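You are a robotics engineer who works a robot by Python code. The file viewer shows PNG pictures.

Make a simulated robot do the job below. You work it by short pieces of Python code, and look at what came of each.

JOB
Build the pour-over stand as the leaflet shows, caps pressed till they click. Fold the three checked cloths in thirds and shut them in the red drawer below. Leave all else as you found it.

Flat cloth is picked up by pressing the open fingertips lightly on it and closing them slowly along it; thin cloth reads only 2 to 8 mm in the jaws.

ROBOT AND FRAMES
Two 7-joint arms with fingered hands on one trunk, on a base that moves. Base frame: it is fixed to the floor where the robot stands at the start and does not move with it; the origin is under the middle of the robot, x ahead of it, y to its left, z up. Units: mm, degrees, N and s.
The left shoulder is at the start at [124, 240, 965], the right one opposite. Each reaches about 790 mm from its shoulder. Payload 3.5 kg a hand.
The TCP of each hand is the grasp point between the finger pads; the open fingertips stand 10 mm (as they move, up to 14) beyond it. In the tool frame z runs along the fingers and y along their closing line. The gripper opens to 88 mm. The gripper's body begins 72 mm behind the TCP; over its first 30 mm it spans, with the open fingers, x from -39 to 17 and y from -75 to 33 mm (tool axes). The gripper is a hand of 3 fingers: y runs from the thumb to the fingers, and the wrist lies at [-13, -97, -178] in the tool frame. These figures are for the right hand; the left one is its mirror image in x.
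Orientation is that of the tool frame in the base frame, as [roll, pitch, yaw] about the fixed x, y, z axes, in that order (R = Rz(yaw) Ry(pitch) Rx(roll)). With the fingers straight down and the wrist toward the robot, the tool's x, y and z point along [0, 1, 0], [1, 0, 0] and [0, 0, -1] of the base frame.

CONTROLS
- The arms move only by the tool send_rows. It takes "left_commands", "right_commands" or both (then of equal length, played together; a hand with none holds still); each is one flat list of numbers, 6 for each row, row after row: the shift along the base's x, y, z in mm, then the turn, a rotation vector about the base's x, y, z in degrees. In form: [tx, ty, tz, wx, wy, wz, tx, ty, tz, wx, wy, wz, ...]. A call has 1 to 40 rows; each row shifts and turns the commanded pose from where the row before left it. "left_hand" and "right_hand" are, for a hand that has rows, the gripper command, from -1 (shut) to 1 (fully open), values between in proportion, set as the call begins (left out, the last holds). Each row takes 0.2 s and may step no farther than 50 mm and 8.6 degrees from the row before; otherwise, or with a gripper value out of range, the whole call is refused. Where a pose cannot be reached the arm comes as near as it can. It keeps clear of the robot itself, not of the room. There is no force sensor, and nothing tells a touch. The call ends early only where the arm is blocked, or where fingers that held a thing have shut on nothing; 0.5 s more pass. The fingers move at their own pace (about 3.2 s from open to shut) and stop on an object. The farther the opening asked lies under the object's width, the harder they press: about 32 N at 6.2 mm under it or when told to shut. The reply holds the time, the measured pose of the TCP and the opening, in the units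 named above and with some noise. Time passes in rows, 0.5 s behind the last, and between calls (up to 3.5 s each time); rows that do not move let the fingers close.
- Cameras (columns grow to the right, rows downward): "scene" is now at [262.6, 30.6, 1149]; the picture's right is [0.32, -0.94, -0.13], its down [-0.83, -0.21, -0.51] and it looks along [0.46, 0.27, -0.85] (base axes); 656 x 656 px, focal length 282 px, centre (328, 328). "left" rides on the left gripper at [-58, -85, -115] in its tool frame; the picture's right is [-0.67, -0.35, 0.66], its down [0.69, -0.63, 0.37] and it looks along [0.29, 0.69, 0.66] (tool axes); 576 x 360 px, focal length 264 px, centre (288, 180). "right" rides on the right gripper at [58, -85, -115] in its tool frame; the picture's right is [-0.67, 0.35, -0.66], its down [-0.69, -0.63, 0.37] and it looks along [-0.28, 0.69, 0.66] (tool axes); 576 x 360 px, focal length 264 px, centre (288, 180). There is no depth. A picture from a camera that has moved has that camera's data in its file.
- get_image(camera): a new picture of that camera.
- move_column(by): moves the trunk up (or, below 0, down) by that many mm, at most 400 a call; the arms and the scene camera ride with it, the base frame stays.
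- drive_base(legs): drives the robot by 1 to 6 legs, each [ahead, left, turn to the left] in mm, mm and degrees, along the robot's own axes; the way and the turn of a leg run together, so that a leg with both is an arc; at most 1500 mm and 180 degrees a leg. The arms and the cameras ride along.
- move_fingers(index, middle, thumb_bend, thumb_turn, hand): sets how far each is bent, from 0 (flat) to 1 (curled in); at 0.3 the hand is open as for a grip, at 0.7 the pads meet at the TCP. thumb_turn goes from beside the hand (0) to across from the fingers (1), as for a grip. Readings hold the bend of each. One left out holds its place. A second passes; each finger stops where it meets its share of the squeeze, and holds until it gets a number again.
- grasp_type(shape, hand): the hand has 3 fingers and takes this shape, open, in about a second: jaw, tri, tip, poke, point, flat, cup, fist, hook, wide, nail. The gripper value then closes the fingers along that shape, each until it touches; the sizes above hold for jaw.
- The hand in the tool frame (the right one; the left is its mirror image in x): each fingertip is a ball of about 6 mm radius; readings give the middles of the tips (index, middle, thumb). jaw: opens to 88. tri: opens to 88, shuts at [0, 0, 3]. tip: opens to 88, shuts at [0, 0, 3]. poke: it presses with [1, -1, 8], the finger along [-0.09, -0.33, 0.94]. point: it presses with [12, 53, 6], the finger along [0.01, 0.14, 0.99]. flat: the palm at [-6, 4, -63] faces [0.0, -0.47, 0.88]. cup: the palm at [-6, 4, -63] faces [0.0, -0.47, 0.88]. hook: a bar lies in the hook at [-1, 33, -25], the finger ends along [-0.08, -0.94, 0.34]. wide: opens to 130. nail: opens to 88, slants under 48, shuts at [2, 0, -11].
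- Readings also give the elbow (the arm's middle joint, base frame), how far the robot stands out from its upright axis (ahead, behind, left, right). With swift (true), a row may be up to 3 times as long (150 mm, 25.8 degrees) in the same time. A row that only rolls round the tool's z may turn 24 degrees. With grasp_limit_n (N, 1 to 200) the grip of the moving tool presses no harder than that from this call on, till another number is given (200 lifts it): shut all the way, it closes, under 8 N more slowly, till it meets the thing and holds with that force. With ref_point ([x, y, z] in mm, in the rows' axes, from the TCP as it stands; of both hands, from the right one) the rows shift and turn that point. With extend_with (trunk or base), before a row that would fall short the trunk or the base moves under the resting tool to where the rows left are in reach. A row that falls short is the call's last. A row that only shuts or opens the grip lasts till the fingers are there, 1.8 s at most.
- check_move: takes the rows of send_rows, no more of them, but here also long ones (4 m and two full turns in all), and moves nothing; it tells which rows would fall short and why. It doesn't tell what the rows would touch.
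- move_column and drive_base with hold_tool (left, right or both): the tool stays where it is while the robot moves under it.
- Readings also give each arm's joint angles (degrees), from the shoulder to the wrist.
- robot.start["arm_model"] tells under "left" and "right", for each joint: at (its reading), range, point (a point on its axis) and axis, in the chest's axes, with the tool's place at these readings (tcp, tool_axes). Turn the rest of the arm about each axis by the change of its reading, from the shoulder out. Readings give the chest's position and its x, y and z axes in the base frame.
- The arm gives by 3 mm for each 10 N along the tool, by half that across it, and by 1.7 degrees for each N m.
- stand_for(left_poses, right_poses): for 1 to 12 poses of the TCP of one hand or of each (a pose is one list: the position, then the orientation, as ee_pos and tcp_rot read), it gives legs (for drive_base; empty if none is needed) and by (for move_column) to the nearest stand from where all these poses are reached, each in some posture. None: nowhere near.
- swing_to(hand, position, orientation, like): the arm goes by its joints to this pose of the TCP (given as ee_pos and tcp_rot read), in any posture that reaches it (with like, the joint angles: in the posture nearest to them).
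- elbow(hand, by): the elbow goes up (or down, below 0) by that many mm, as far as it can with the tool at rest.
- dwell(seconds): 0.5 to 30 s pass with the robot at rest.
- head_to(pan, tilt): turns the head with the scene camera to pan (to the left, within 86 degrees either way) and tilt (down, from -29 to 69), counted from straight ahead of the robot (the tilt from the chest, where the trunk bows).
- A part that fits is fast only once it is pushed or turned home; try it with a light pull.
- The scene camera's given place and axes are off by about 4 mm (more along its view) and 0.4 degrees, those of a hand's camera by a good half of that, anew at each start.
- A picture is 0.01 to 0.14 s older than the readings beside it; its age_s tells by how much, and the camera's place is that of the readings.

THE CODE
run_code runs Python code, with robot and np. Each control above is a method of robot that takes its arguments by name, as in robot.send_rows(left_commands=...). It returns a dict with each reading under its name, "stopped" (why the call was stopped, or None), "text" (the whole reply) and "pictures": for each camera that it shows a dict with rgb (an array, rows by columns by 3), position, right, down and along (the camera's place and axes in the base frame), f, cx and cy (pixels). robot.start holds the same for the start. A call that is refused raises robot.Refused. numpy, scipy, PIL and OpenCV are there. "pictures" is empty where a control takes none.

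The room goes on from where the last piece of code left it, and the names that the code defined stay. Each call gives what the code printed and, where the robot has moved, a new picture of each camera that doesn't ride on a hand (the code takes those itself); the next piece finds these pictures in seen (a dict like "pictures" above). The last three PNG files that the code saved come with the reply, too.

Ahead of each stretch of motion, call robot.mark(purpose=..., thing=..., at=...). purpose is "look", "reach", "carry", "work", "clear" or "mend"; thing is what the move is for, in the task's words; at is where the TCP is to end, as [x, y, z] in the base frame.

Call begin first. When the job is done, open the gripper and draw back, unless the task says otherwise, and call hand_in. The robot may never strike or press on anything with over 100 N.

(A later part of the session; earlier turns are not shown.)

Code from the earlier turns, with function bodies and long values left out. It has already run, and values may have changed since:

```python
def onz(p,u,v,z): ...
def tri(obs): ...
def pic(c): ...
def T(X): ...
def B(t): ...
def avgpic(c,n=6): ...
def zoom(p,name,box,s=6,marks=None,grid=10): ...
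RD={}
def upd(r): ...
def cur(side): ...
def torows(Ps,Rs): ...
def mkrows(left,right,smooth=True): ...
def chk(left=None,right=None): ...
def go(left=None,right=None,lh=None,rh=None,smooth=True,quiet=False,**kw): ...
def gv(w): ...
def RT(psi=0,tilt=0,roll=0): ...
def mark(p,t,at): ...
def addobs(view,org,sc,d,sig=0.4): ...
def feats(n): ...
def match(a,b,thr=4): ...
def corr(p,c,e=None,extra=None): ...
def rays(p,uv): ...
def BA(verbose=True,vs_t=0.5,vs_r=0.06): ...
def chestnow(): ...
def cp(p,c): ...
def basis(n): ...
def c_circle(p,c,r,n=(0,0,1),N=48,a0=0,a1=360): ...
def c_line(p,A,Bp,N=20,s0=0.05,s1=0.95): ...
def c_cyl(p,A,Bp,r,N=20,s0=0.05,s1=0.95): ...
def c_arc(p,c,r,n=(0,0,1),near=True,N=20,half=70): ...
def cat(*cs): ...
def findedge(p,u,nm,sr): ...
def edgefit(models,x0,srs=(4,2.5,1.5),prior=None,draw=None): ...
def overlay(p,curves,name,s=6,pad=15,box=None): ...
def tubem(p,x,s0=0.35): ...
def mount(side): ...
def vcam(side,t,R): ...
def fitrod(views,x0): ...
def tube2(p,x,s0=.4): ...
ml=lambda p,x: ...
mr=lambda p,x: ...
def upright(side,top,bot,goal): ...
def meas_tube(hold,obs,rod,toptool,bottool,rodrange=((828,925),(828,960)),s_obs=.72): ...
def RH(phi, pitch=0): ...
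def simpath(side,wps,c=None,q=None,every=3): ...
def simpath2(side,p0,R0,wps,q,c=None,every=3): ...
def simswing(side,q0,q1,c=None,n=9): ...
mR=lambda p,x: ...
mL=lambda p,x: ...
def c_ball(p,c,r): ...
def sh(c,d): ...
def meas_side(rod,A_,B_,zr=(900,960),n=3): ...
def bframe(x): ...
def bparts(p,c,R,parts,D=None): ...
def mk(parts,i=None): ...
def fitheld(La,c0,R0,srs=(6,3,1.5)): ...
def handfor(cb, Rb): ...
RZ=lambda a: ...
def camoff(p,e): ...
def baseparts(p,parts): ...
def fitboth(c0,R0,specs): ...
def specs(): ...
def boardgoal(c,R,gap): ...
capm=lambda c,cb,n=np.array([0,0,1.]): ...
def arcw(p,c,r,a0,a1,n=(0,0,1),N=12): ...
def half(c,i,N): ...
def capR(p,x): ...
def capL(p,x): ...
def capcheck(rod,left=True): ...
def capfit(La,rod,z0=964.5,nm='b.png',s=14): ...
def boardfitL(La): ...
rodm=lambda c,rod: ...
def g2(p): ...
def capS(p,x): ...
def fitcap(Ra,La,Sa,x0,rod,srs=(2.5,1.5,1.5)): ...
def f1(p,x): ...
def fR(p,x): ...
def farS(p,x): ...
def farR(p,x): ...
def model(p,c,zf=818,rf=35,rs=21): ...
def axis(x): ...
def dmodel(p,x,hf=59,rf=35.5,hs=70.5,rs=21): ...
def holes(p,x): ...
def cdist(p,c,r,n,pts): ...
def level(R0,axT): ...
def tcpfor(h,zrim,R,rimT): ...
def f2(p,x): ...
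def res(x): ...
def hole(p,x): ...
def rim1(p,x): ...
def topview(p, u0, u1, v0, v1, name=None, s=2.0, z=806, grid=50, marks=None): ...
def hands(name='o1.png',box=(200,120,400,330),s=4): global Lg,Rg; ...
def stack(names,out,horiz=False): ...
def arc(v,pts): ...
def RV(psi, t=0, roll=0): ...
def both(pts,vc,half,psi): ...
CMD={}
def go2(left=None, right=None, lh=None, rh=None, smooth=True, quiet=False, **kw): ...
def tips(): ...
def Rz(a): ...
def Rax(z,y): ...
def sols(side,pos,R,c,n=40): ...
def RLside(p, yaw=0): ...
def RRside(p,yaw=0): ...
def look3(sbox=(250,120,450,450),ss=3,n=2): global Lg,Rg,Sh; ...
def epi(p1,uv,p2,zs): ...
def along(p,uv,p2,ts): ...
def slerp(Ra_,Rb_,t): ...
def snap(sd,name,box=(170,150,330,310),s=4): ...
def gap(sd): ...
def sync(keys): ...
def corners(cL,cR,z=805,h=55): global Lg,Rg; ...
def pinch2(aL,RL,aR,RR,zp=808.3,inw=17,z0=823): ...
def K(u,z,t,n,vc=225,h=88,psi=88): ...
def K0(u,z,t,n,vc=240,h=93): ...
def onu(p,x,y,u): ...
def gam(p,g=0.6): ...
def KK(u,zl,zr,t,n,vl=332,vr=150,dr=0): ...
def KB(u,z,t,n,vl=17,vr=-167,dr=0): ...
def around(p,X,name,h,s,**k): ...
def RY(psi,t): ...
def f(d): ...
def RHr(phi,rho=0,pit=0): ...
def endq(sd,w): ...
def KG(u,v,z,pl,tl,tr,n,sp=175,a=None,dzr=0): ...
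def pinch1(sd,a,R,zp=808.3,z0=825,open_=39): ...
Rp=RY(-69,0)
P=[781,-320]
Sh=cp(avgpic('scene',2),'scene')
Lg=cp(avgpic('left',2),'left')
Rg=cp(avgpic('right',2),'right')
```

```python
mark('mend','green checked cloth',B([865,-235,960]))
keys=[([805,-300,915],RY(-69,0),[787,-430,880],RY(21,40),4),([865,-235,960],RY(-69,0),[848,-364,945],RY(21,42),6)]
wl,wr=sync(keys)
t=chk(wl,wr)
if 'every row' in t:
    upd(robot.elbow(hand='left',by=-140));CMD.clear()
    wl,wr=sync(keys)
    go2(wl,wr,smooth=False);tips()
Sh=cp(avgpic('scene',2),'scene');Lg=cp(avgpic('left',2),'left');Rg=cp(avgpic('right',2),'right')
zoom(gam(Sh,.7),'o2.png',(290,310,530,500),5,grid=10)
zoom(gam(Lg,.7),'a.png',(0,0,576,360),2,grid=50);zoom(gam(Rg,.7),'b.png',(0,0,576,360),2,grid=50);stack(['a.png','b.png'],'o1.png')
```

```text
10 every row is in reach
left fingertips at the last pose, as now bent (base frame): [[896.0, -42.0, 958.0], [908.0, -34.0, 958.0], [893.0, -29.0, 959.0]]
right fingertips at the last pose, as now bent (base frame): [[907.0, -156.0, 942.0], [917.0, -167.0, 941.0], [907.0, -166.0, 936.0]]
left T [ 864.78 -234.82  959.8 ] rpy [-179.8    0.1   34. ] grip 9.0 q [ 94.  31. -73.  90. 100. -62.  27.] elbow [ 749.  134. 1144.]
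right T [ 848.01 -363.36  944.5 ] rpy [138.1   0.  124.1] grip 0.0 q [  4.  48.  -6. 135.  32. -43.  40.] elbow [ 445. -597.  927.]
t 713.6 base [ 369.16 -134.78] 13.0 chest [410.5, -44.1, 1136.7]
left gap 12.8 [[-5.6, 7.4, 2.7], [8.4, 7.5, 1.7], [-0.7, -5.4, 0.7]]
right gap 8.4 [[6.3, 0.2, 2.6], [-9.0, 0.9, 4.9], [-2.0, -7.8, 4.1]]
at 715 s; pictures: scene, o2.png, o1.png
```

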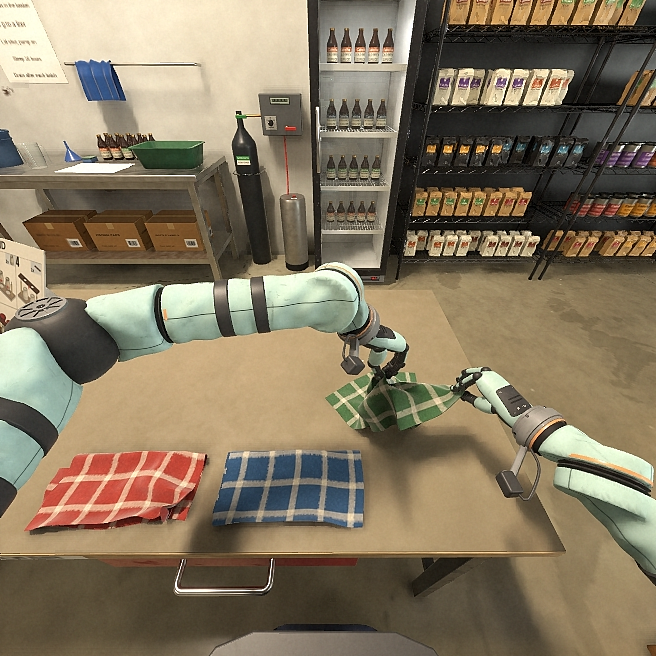

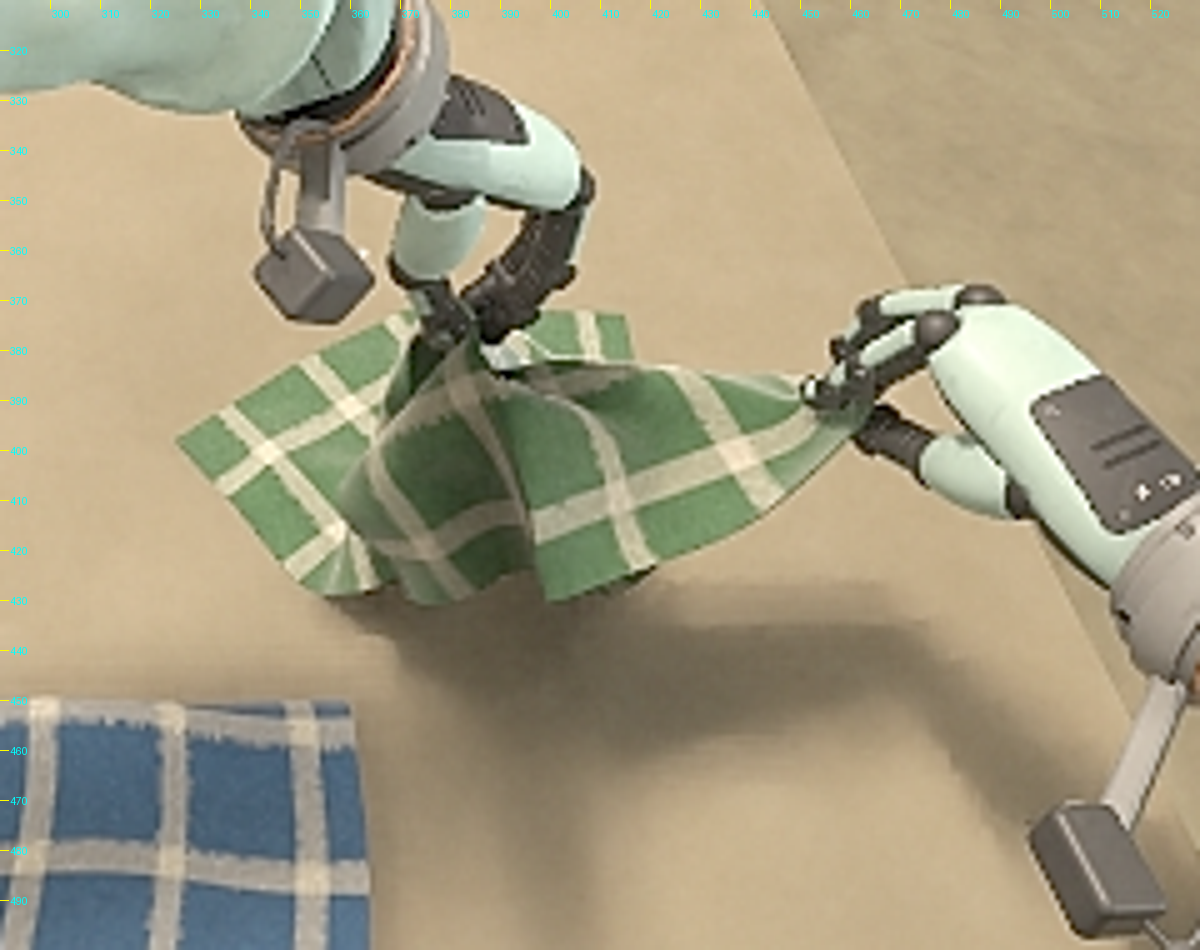

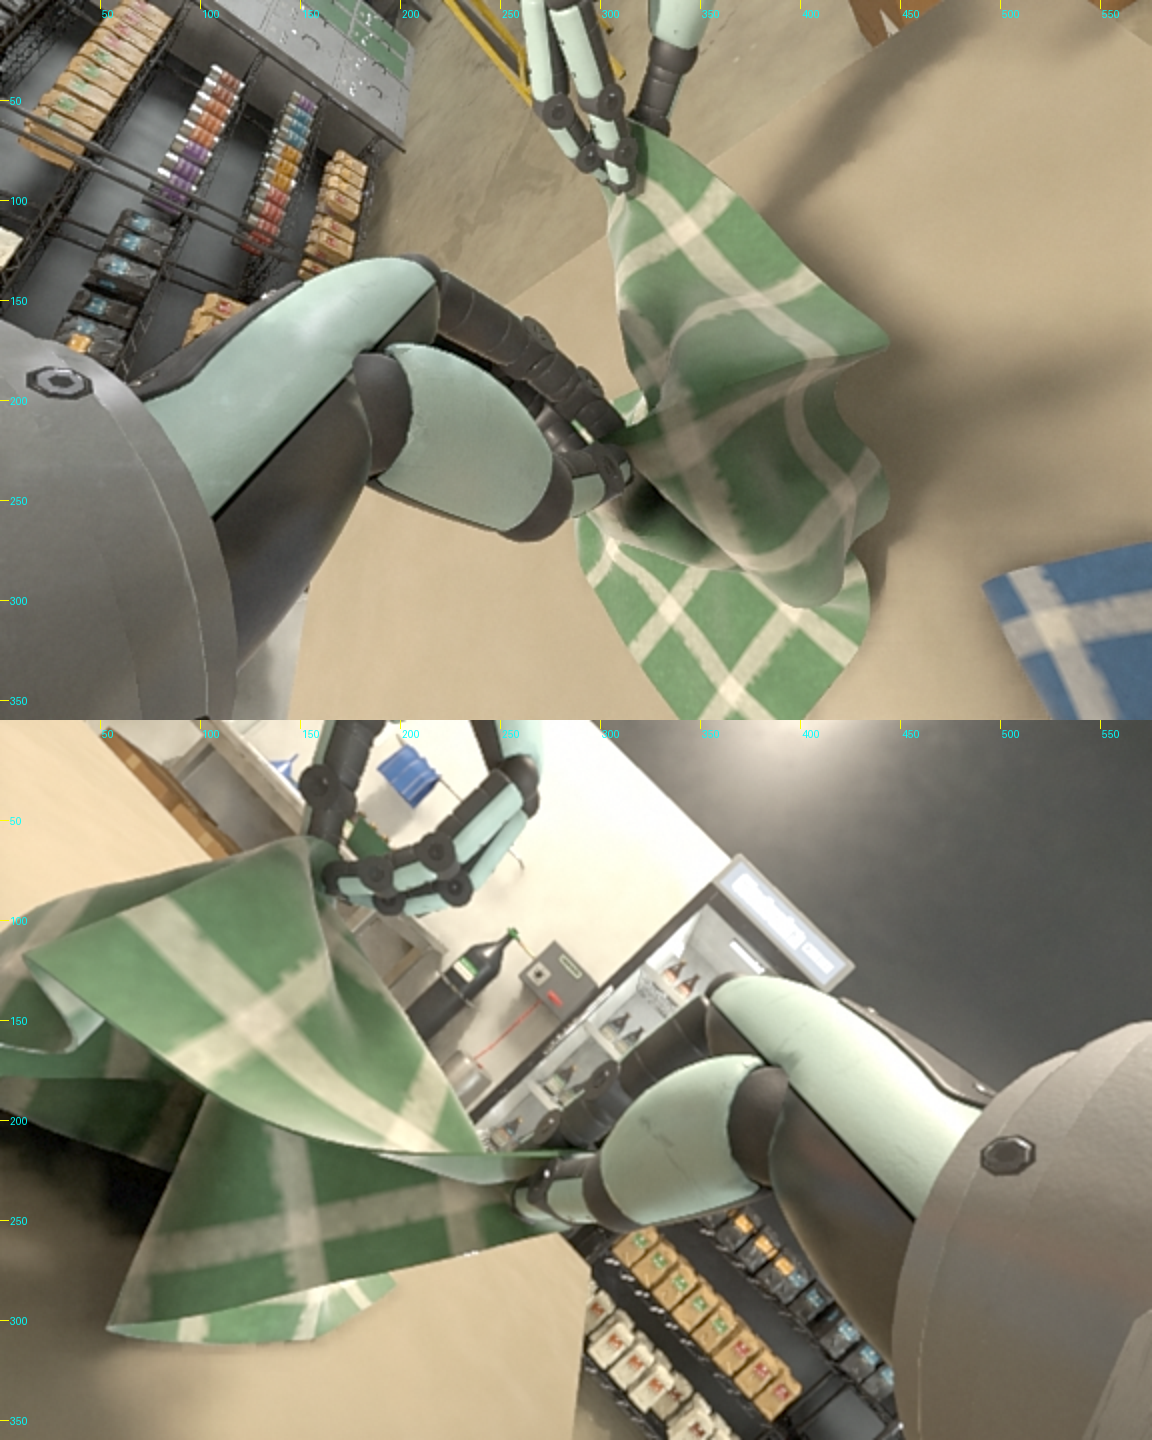

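```python
mark('mend','green checked cloth',B([772,-332,828]))
keys=[([800,-295,922],RY(-69,0),[783,-423,885],RY(21,41),6),([772,-322,880],RY(-69,0),[755,-450,828],RY(21,40),5),([775,-332,830],RY(-69,0),[754,-456,821],RY(21,40),4)]
wl,wr=sync(keys)
t=chk(wl,wr)
if 'every row' in t:
    go2(wl,wr,smooth=False);tips()
Sh=cp(avgpic('scene',2),'scene');Lg=cp(avgpic('left',2),'left');Rg=cp(avgpic('right',2),'right')
zoom(gam(Sh,.7),'o2.png',(310,350,550,560),5,grid=10)
zoom(gam(Lg,.7),'a.png',(0,0,576,360),2,grid=50);zoom(gam(Rg,.7),'b.png',(0,0,576,360),2,grid=50);stack(['a.png','b.png'],'o1.png')
```

```text
15 every row is in reach
left fingertips at the last pose, as now bent (base frame): [[831.0, -156.0, 828.0], [843.0, -149.0, 828.0], [828.0, -144.0, 829.0]]
right fingertips at the last pose, as now bent (base frame): [[836.0, -267.0, 818.0], [846.0, -279.0, 817.0], [836.0, -277.0, 812.0]]
left T [ 775.63 -332.45  829.8 ] rpy [179.7  -0.1  34.1] grip 9.0 q [ 86.  11. -83.  85.  71. -55.  47.] elbow [ 735.   47. 1065.]
right T [ 754.19 -455.49  819.8 ] rpy [140.1  -0.2 124.3] grip 0.0 q [-25.  54.  -3. 123.  22.  -0.  23.] elbow [ 318. -615.  980.]
t 717.9 base [ 369.16 -134.78] 13.1 chest [409.6, -45.5, 1136.7]
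left gap 12.8 [[-5.6, 7.4, 2.7], [8.4, 7.5, 1.7], [-0.7, -5.4, 0.7]]
right gap 8.4 [[6.3, 0.2, 2.6], [-9.0, 0.9, 4.9], [-2.0, -7.8, 4.1]]
at 718 s; pictures: scene, o2.png, o1.png
```

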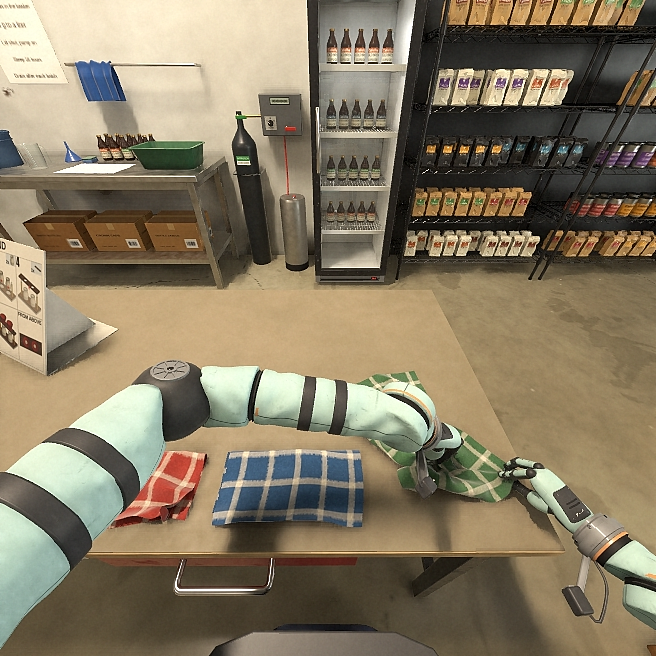

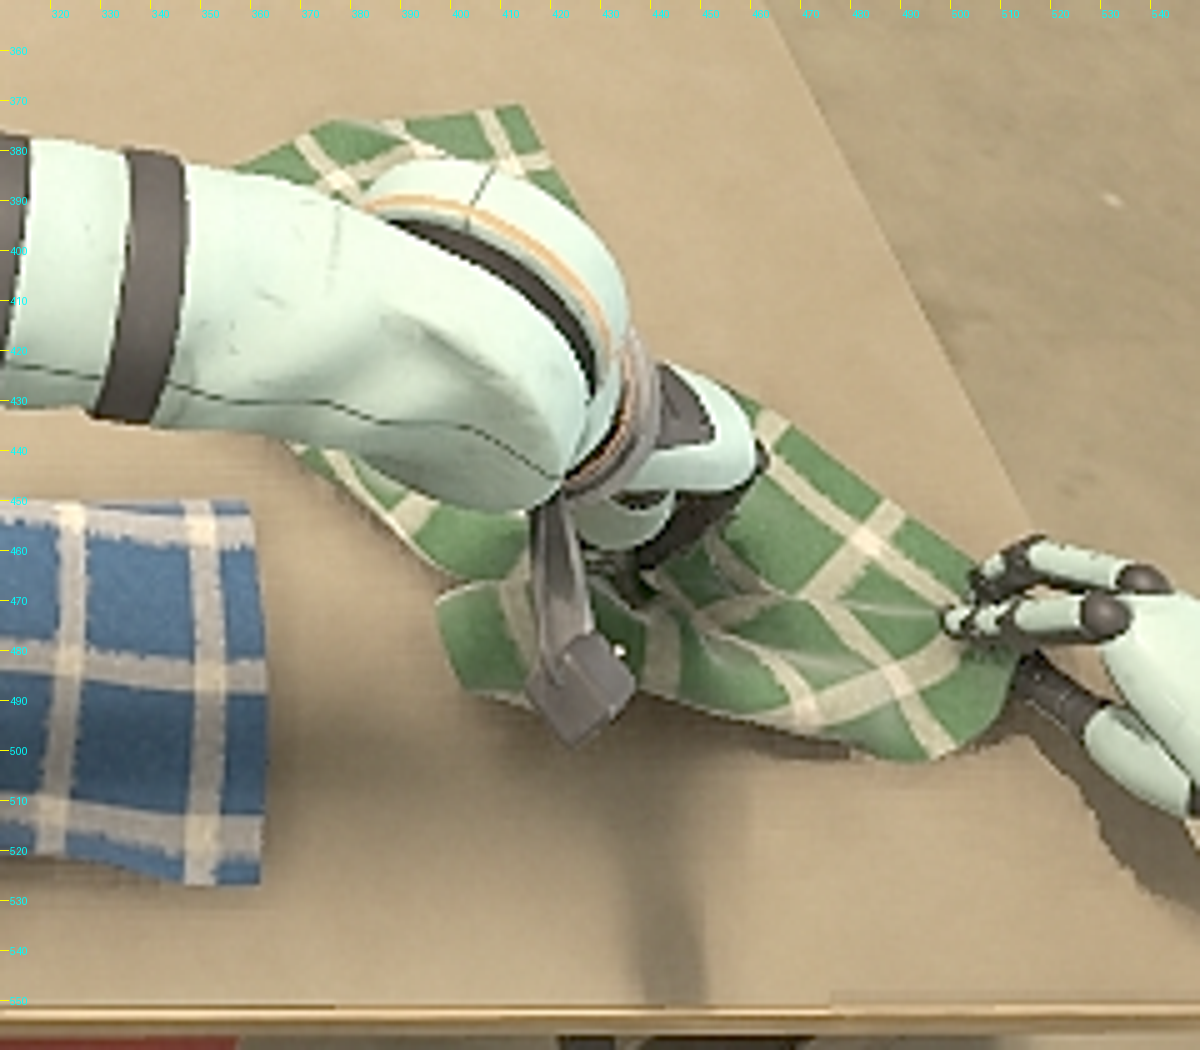

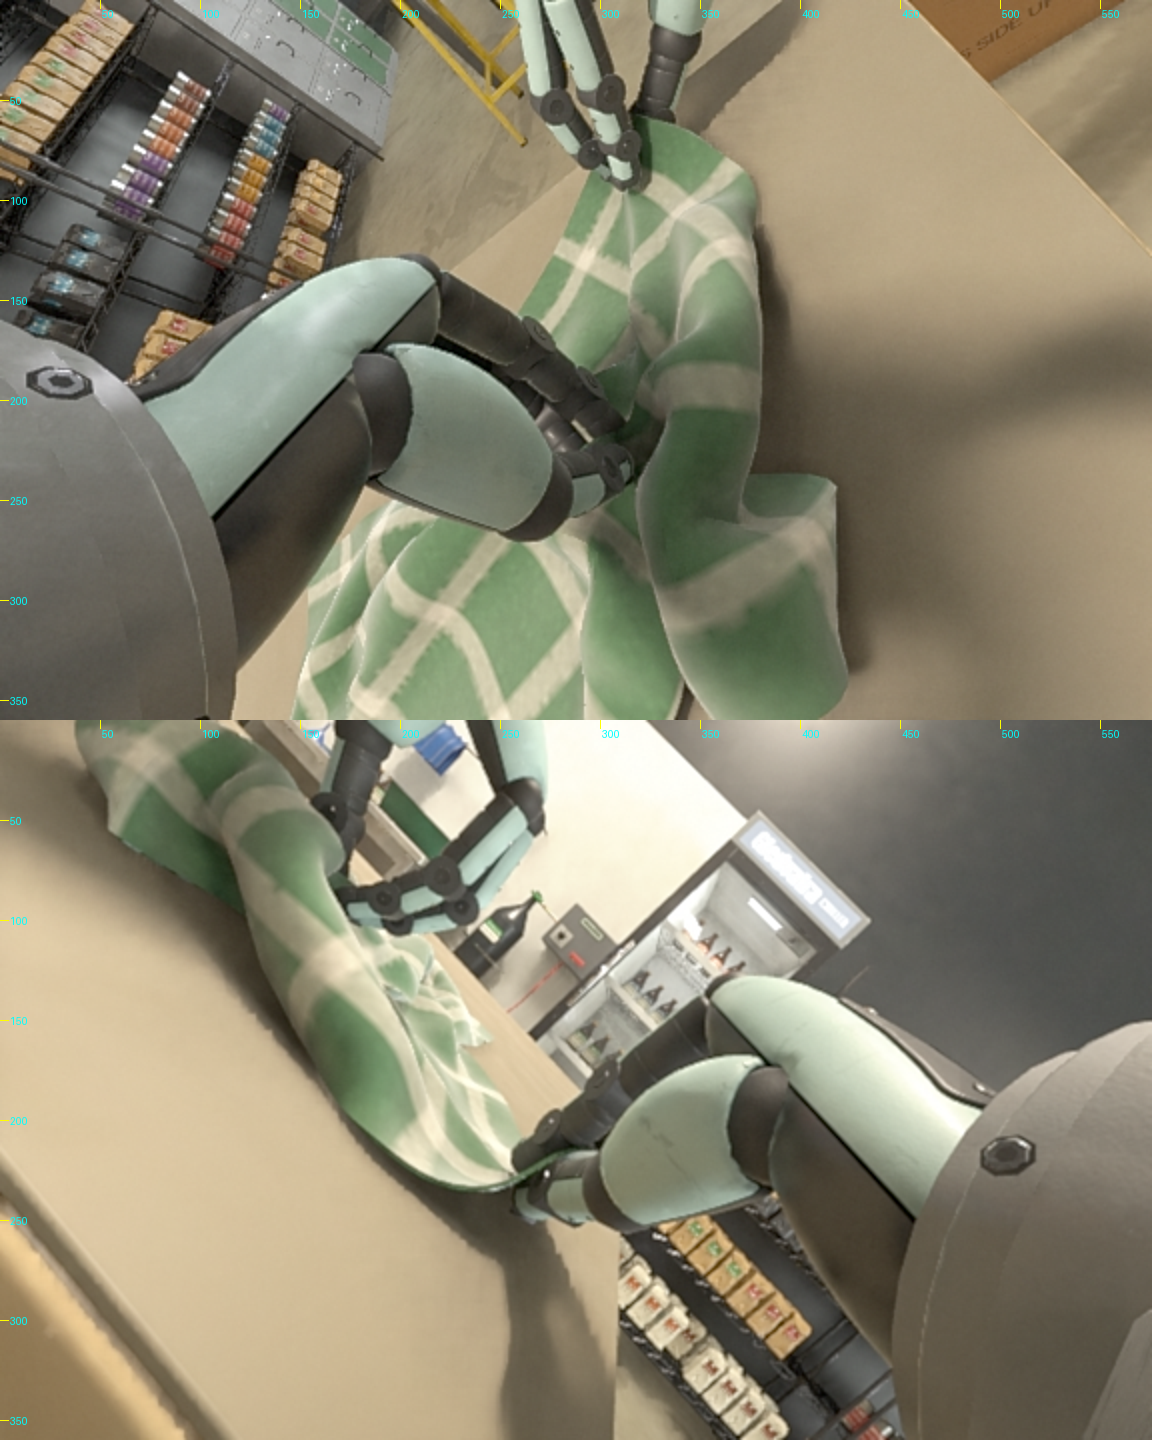

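```python
mark('clear','green checked cloth',B([790,-290,900]))
go2([('wait',4)],None,lh=gv(39),smooth=False,quiet=True)
go2([(B([778,-328,880]),RY(-69,0),18),(B([820,-190,905]),RY(-10,5),20)],None)
Sh=cp(avgpic('scene',3),'scene');Lg=cp(avgpic('left',2),'left');Rg=cp(avgpic('right',2),'right')
topview(Sh,640,1080,-510,-90,'o2.png',s=2.6,z=806,grid=25)
zoom(gam(Lg,.7),'o1.png',(0,0,576,360),2,grid=50)
```

```text
left T [ 820.44 -190.2   904.7 ] rpy [174.9  -0.1  93.3] grip 38.2 q [  91.   28.  -82.  113.   72. -105.  131.] elbow [ 748.  124. 1120.]
right T [ 754.02 -455.35  820.2 ] rpy [140.1  -0.2 124.3] grip 0.0 q [-25.  54.  -3. 123.  21.  -0.  23.] elbow [ 318. -614.  980.]
t 722.7 base [ 369.16 -134.78] 13.1 chest [409.2, -45.0, 1137.5]
at 723 s; pictures: scene, o2.png, o1.png
```

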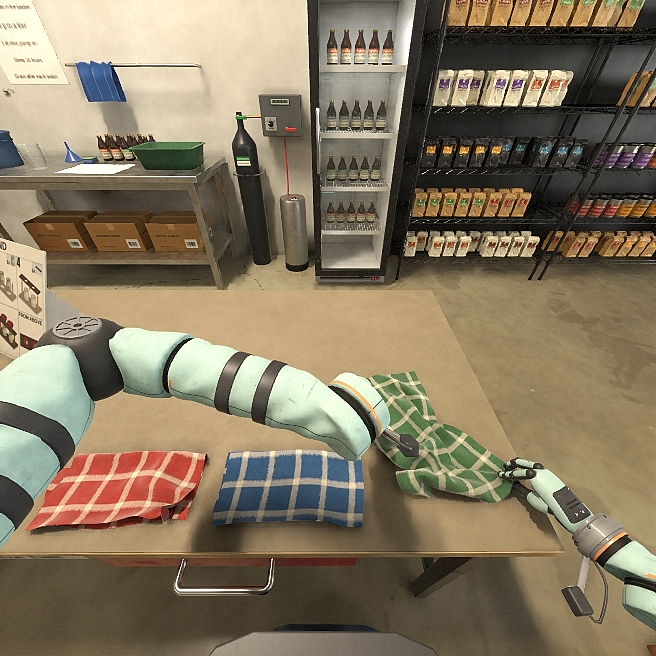

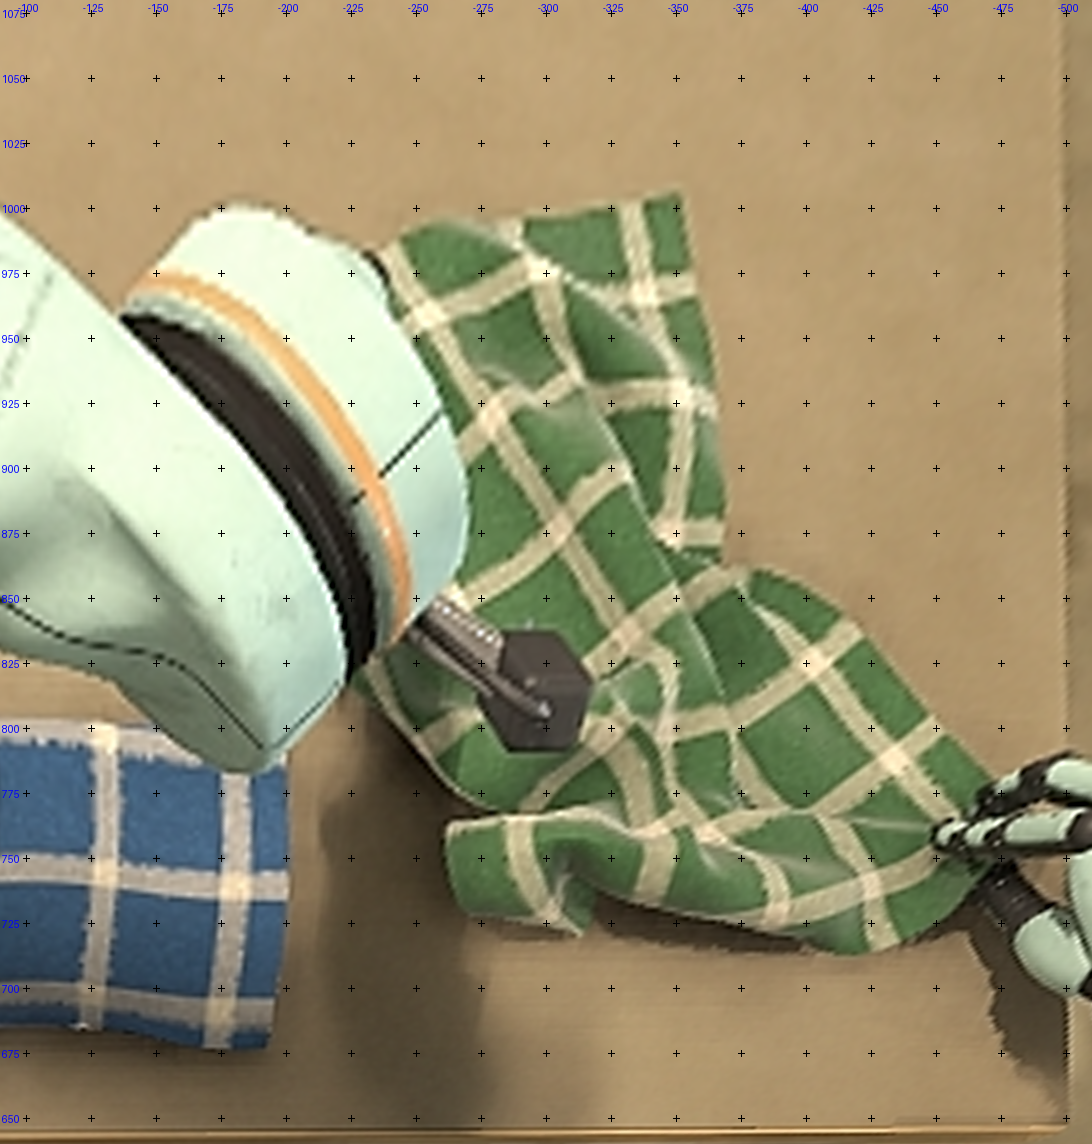

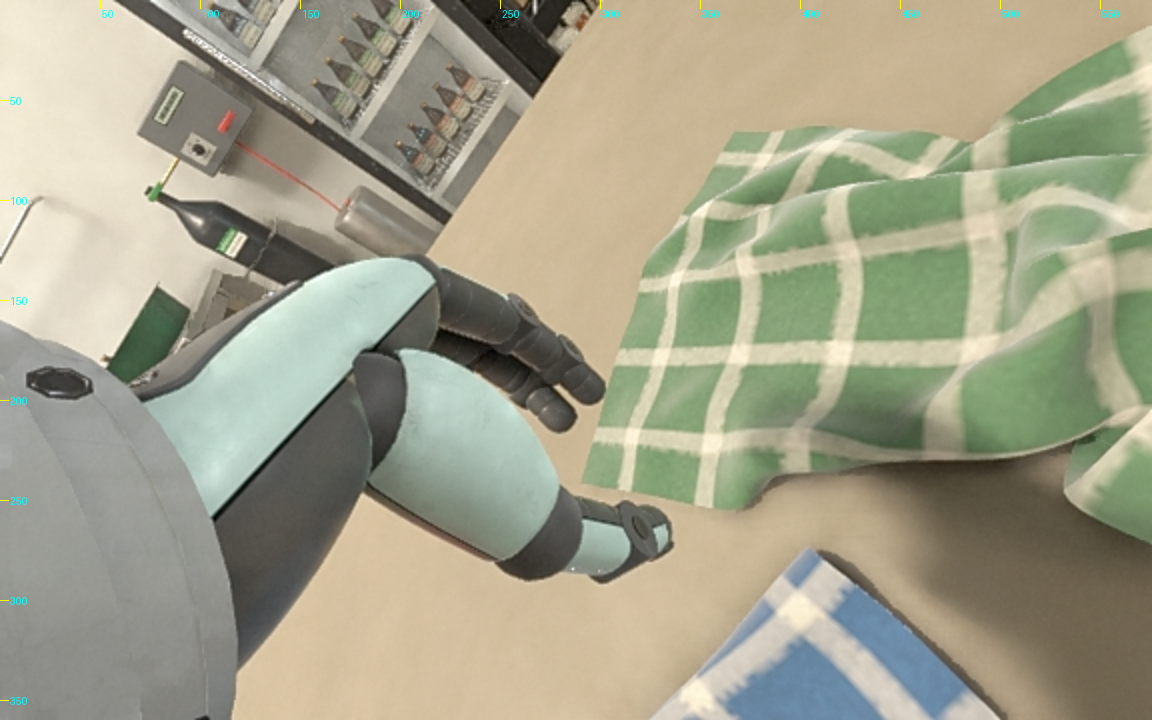

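```python
topview(Lg,800,1060,-400,-80,'o1.png',s=3.5,z=806,grid=25)
for nm,xy in[('FL',(291,241)),('xA1',(315,219)),('xA2',(356,221)),('xB1',(330,177)),('eA',(297,218)),('e1',(313,245)),('e2',(353,253)),('FR',(367,66))]: print(nm,T(onz(Lg,*xy,806)).round(0))
for nm,o in[('FR',[(Sh,415,371.5),(Lg,367,66)]),('xE1',[(Sh,412,383),(Lg,384,79)]),('xD1',[(Sh,395,380),(Lg,350,105)]),('xE2',[(Sh,424,393),(Lg,420,68)])]:
    X,e=tri(o);print(nm,T(X).round(0),e)
zoom(Sh,'o2.png',(360,360,460,440),12,grid=10)
```

```text
FL [ 915. -133.  806.]
xA1 [ 909. -171.  806.]
xA2 [ 867. -200.  806.]
xB1 [ 931. -215.  806.]
eA [ 931. -155.  806.]
e1 [ 888. -151.  806.]
e2 [ 848. -178.  806.]
FR [1006. -350.  806.]
FR [1004. -351.  807.] [[-0.6, -0.1], [0.9, -1.0]]
xE1 [ 975. -343.  797.] [[0.7, 0.2], [-1.1, 1.0]]
xD1 [ 966. -294.  820.] [[-0.4, 0.0], [0.4, -0.7]]
xE2 [ 952. -369.  787.] [[1.2, 0.8], [-3.0, 1.4]]
at 723 s; pictures: o1.png, o2.png
```

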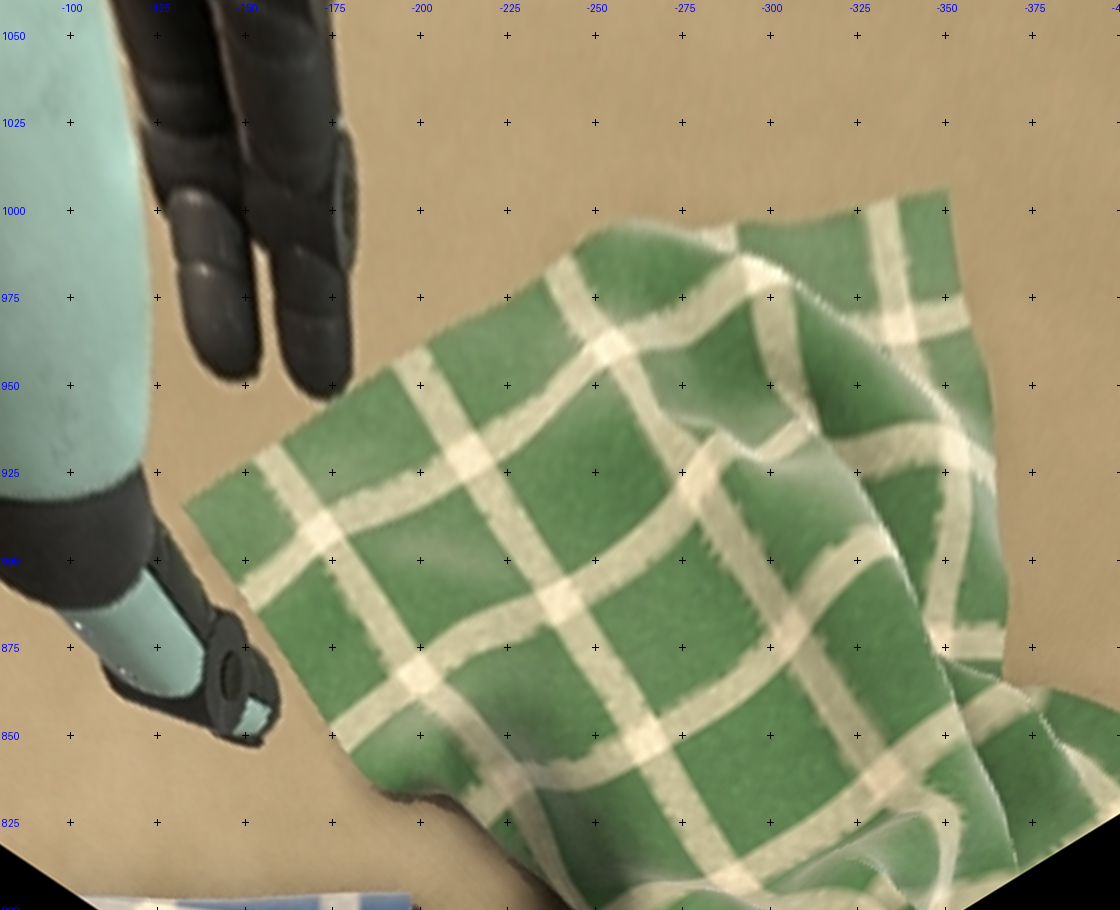

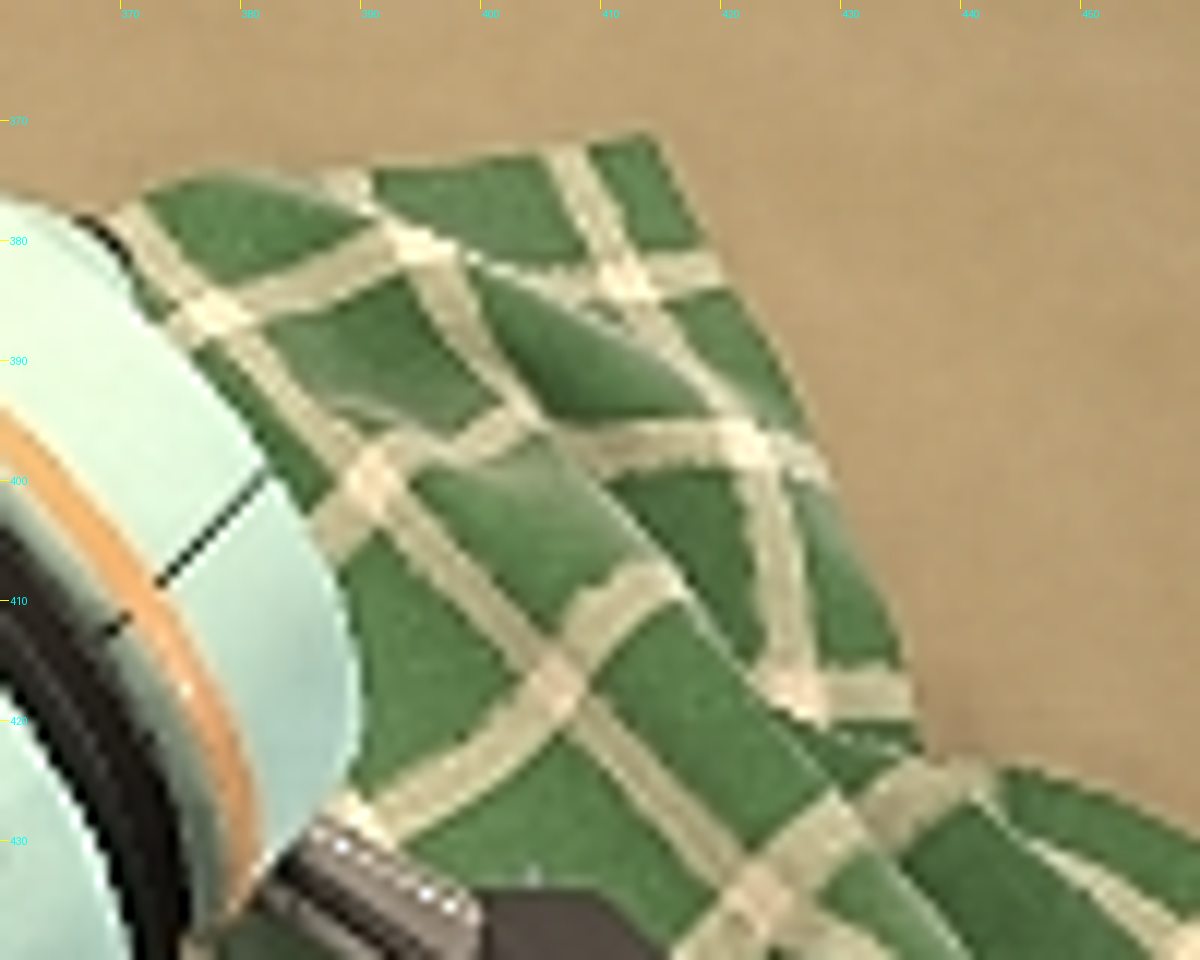

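```python
aL=[903,-175];aR=[970,-332];RLp=RY(30,0);RRp=RY(9,0)
mark('clear','green checked cloth',B([735,-463,860]))
go2(None,[(B([751,-456,824]),RY(21,40),2),('wait',2)],rh=gv(26),smooth=False,quiet=True)
wr=[(B([728,-465,842]),RY(21,40),15),(B([760,-450,895]),RY(20,35),25),(B([950,-340,890]),RY(11,5),30),(B([*aR,850]),RRp,20)]
wl=[('wait',6),(B([*aL,850]),RLp,14)]
for sd,w in(('left',wl),('right',wr)):
    p,R=cur(sd);print(sd);simpath2(sd,p,R,w,np.array(RD[sd+'_joint angles'],float),every=5)
t=chk(wl,wr)
```

```text
left
0 [ 820. -190.  905.] [  91.   28.  -82.  112.   72. -104.  130.] 0.0 elb [ 746.  122. 1119.] wr [ 712. -159. 1073.]
5 [ 820. -190.  905.] [  91.   28.  -82.  112.   72. -104.  130.] 0.0 elb [ 746.  122. 1119.] wr [ 712. -159. 1073.]
10 [ 862. -183.  877.] [  90.   22.  -84.   97.   79. -110.  143.] 0.0 elb [ 746.   94. 1108.] wr [ 756. -187. 1051.]
14 [ 903. -175.  850.] [  90.   15.  -84.   77.   86. -113.  151.] 0.0 elb [ 741.   58. 1093.] wr [ 813. -212. 1028.]
right
0 [ 751. -455.  823.] [-25.  54.  -3. 124.  22.  -1.  23.] 0.0 elb [ 316. -617.  979.] wr [ 579. -535.  897.]
5 [ 749. -455.  877.] [-28.  59.   6. 134.  29. -14.  31.] 0.0 elb [ 317. -634. 1008.] wr [ 581. -531.  962.]
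10 [ 855. -395.  892.] [ 15.  59. -14. 128.  48. -63.  53.] 0.0 elb [ 493. -628.  974.] wr [ 712. -449. 1026.]
15 [ 957. -337.  877.] [ 47.  44. -30.  99.  62. -87.  59.] 0.0 elb [ 636. -542.  977.] wr [ 854. -369. 1049.]
17 [ 970. -332.  850.] [ 49.  40. -32.  92.  61. -86.  57.] 0.0 elb [ 647. -524.  973.] wr [ 876. -360. 1028.]
17 every row is in reach
left fingertips at the last pose, as now bent (base frame): [[941.0, 48.0, 847.0], [932.0, 59.0, 847.0], [900.0, 17.0, 847.0]]
right fingertips at the last pose, as now bent (base frame): [[1036.0, -92.0, 847.0], [1041.0, -105.0, 847.0], [1002.0, -111.0, 847.0]]
at 724 s; pictures: scene
```

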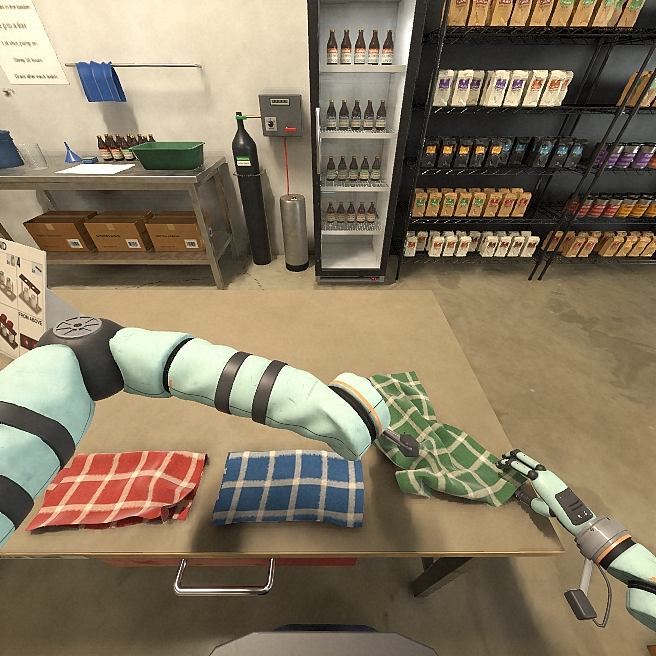

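```python
mark('reach','green checked cloth',B([*aL,808]))
wr=[(B([728,-465,842]),RY(21,40),15),(B([760,-450,895]),RY(20,35),25),(B([960,-348,905]),RY(15,3),30)]
wl=[(B([*aL,850]),RLp,10)]
go2(wl,wr,rh=gv(39),quiet=True)
Lg=cp(pic('left'),'left');topview(Lg,850,980,-240,-110,'a.png',s=5,z=806,grid=10,marks=[aL])
pinch1('left',aL,RLp)
go2([(B([906,-170,838]),RY(13,0),8,4)],[(B([*aR,850]),RY(10,0),14)],quiet=True);tips()
Rg=cp(pic('right'),'right');topview(Rg,905,1035,-395,-265,'b.png',s=5,z=806,grid=10,marks=[aR]);stack(['a.png','b.png'],'o1.png',True)
Lg=cp(pic('left'),'left');zoom(Lg,'o2.png',(200,100,576,360),3,grid=50)
```

```text
pressed [ 903.04 -175.44  811.1 ] 52.4
gap 13.4
left gap 12.2 [[-4.1, 6.9, 2.9], [9.1, 7.8, 2.8], [-0.6, -4.9, 0.8]]
right gap 52.4 [[5.2, 25.0, 3.1], [-9.2, 25.8, 3.4], [-0.2, -27.0, 3.0]]
at 735 s; pictures: scene, o1.png, o2.png
```

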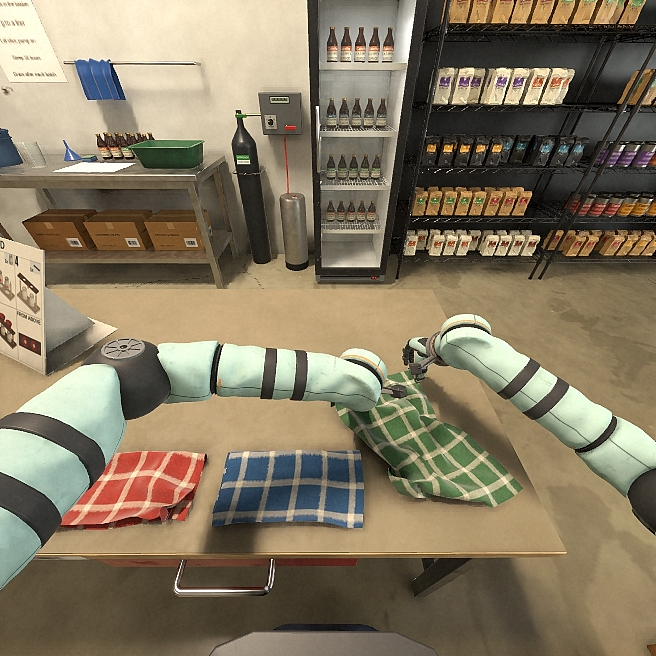

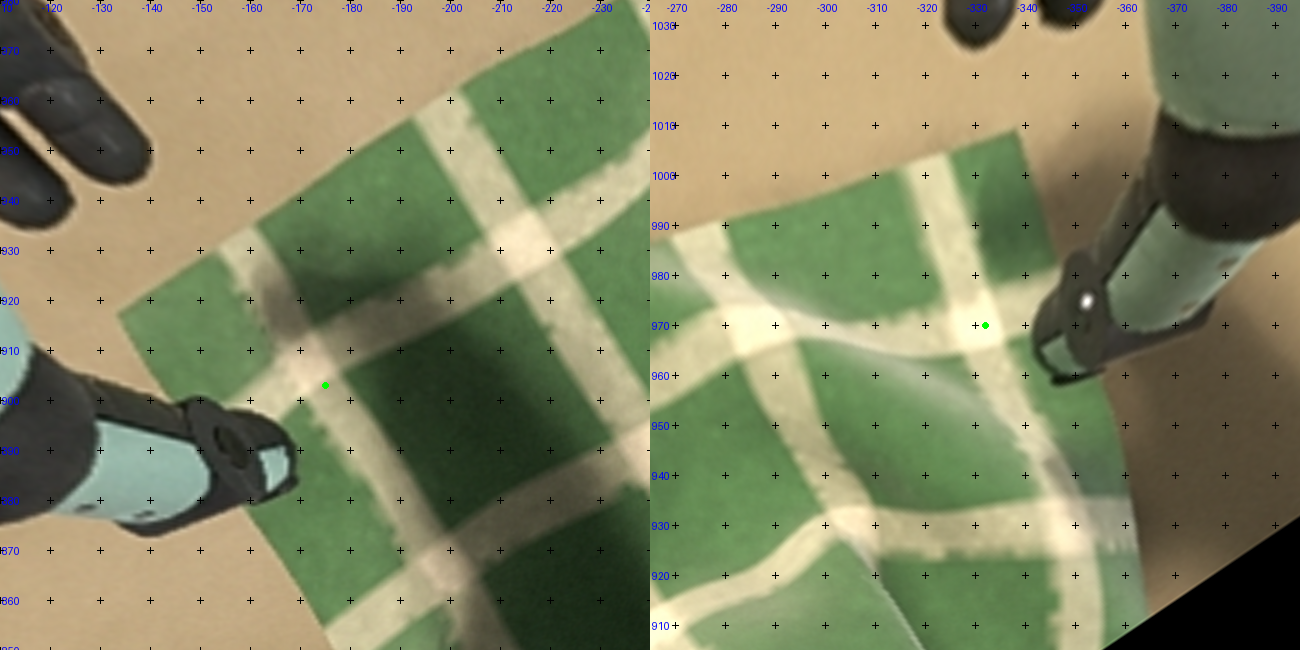

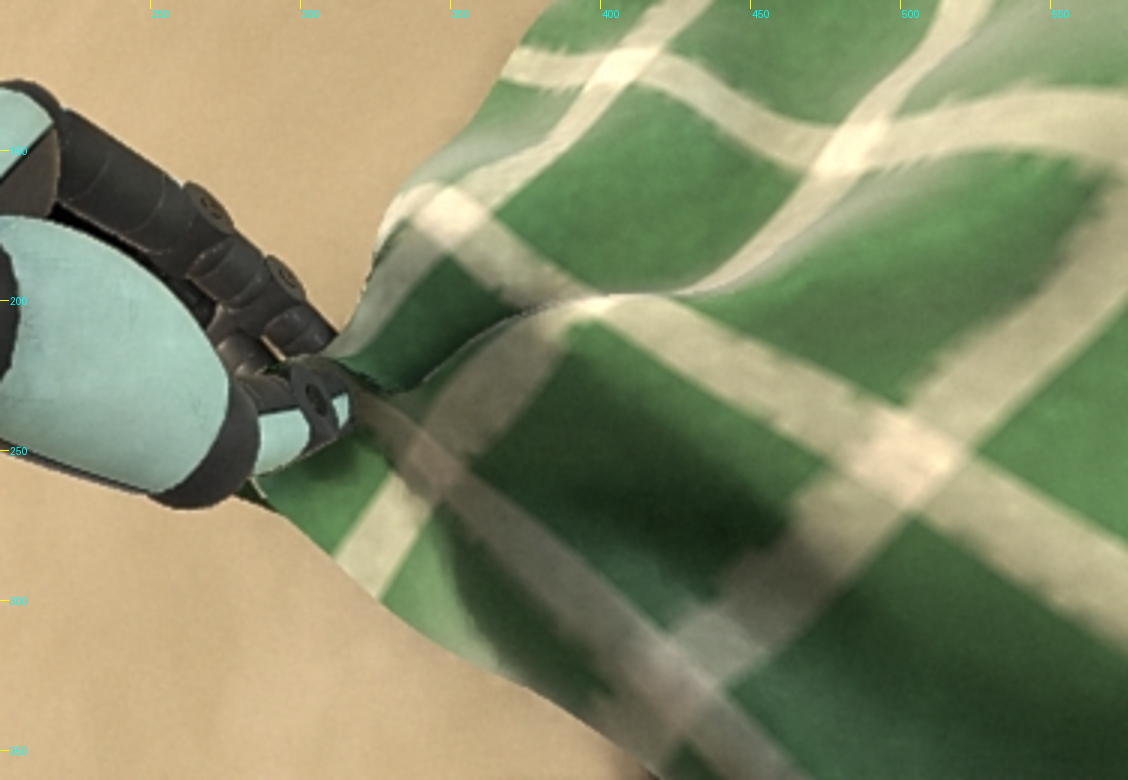

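```python
aR=[970,-322];RRp=RY(14,0)
mark('reach','green checked cloth',B([*aR,808]))
pinch1('right',aR,RRp)
mark('work','green checked cloth',B([965,-332,880]))
wl,wr=sync([([908,-168,880],RY(14,0),[962,-332,880],RY(14,0),5)])
go2(wl,wr,smooth=False);tips()
look3((290,330,540,520),5,n=1)
```

```text
pressed [ 970.42 -320.49  810.4 ] 52.4
gap 13.2
left T [ 907.83 -167.62  880.2 ] rpy [179.8  -0.1 117.2] grip 5.8 q [  92.   23.  -82.   88.   81. -105.  136.] elbow [ 749.   98. 1114.]
right T [ 961.77 -331.62  879.4 ] rpy [-180.    -0.1  117.4] grip 7.1 q [ 53.  48. -36.  97.  70. -85.  57.] elbow [ 652. -550. 1007.]
t 741.2 base [ 369.16 -134.78] 13.1 chest [411.2, -44.2, 1136.2]
left gap 11.3 [[-5.0, 6.6, 3.2], [8.7, 6.2, 3.3], [-0.6, -4.9, 0.8]]
right gap 12.4 [[5.6, 5.8, 3.0], [-9.8, 7.8, 3.4], [-0.4, -5.6, 0.9]]
at 741 s; pictures: scene, o1.png, o2.png
```

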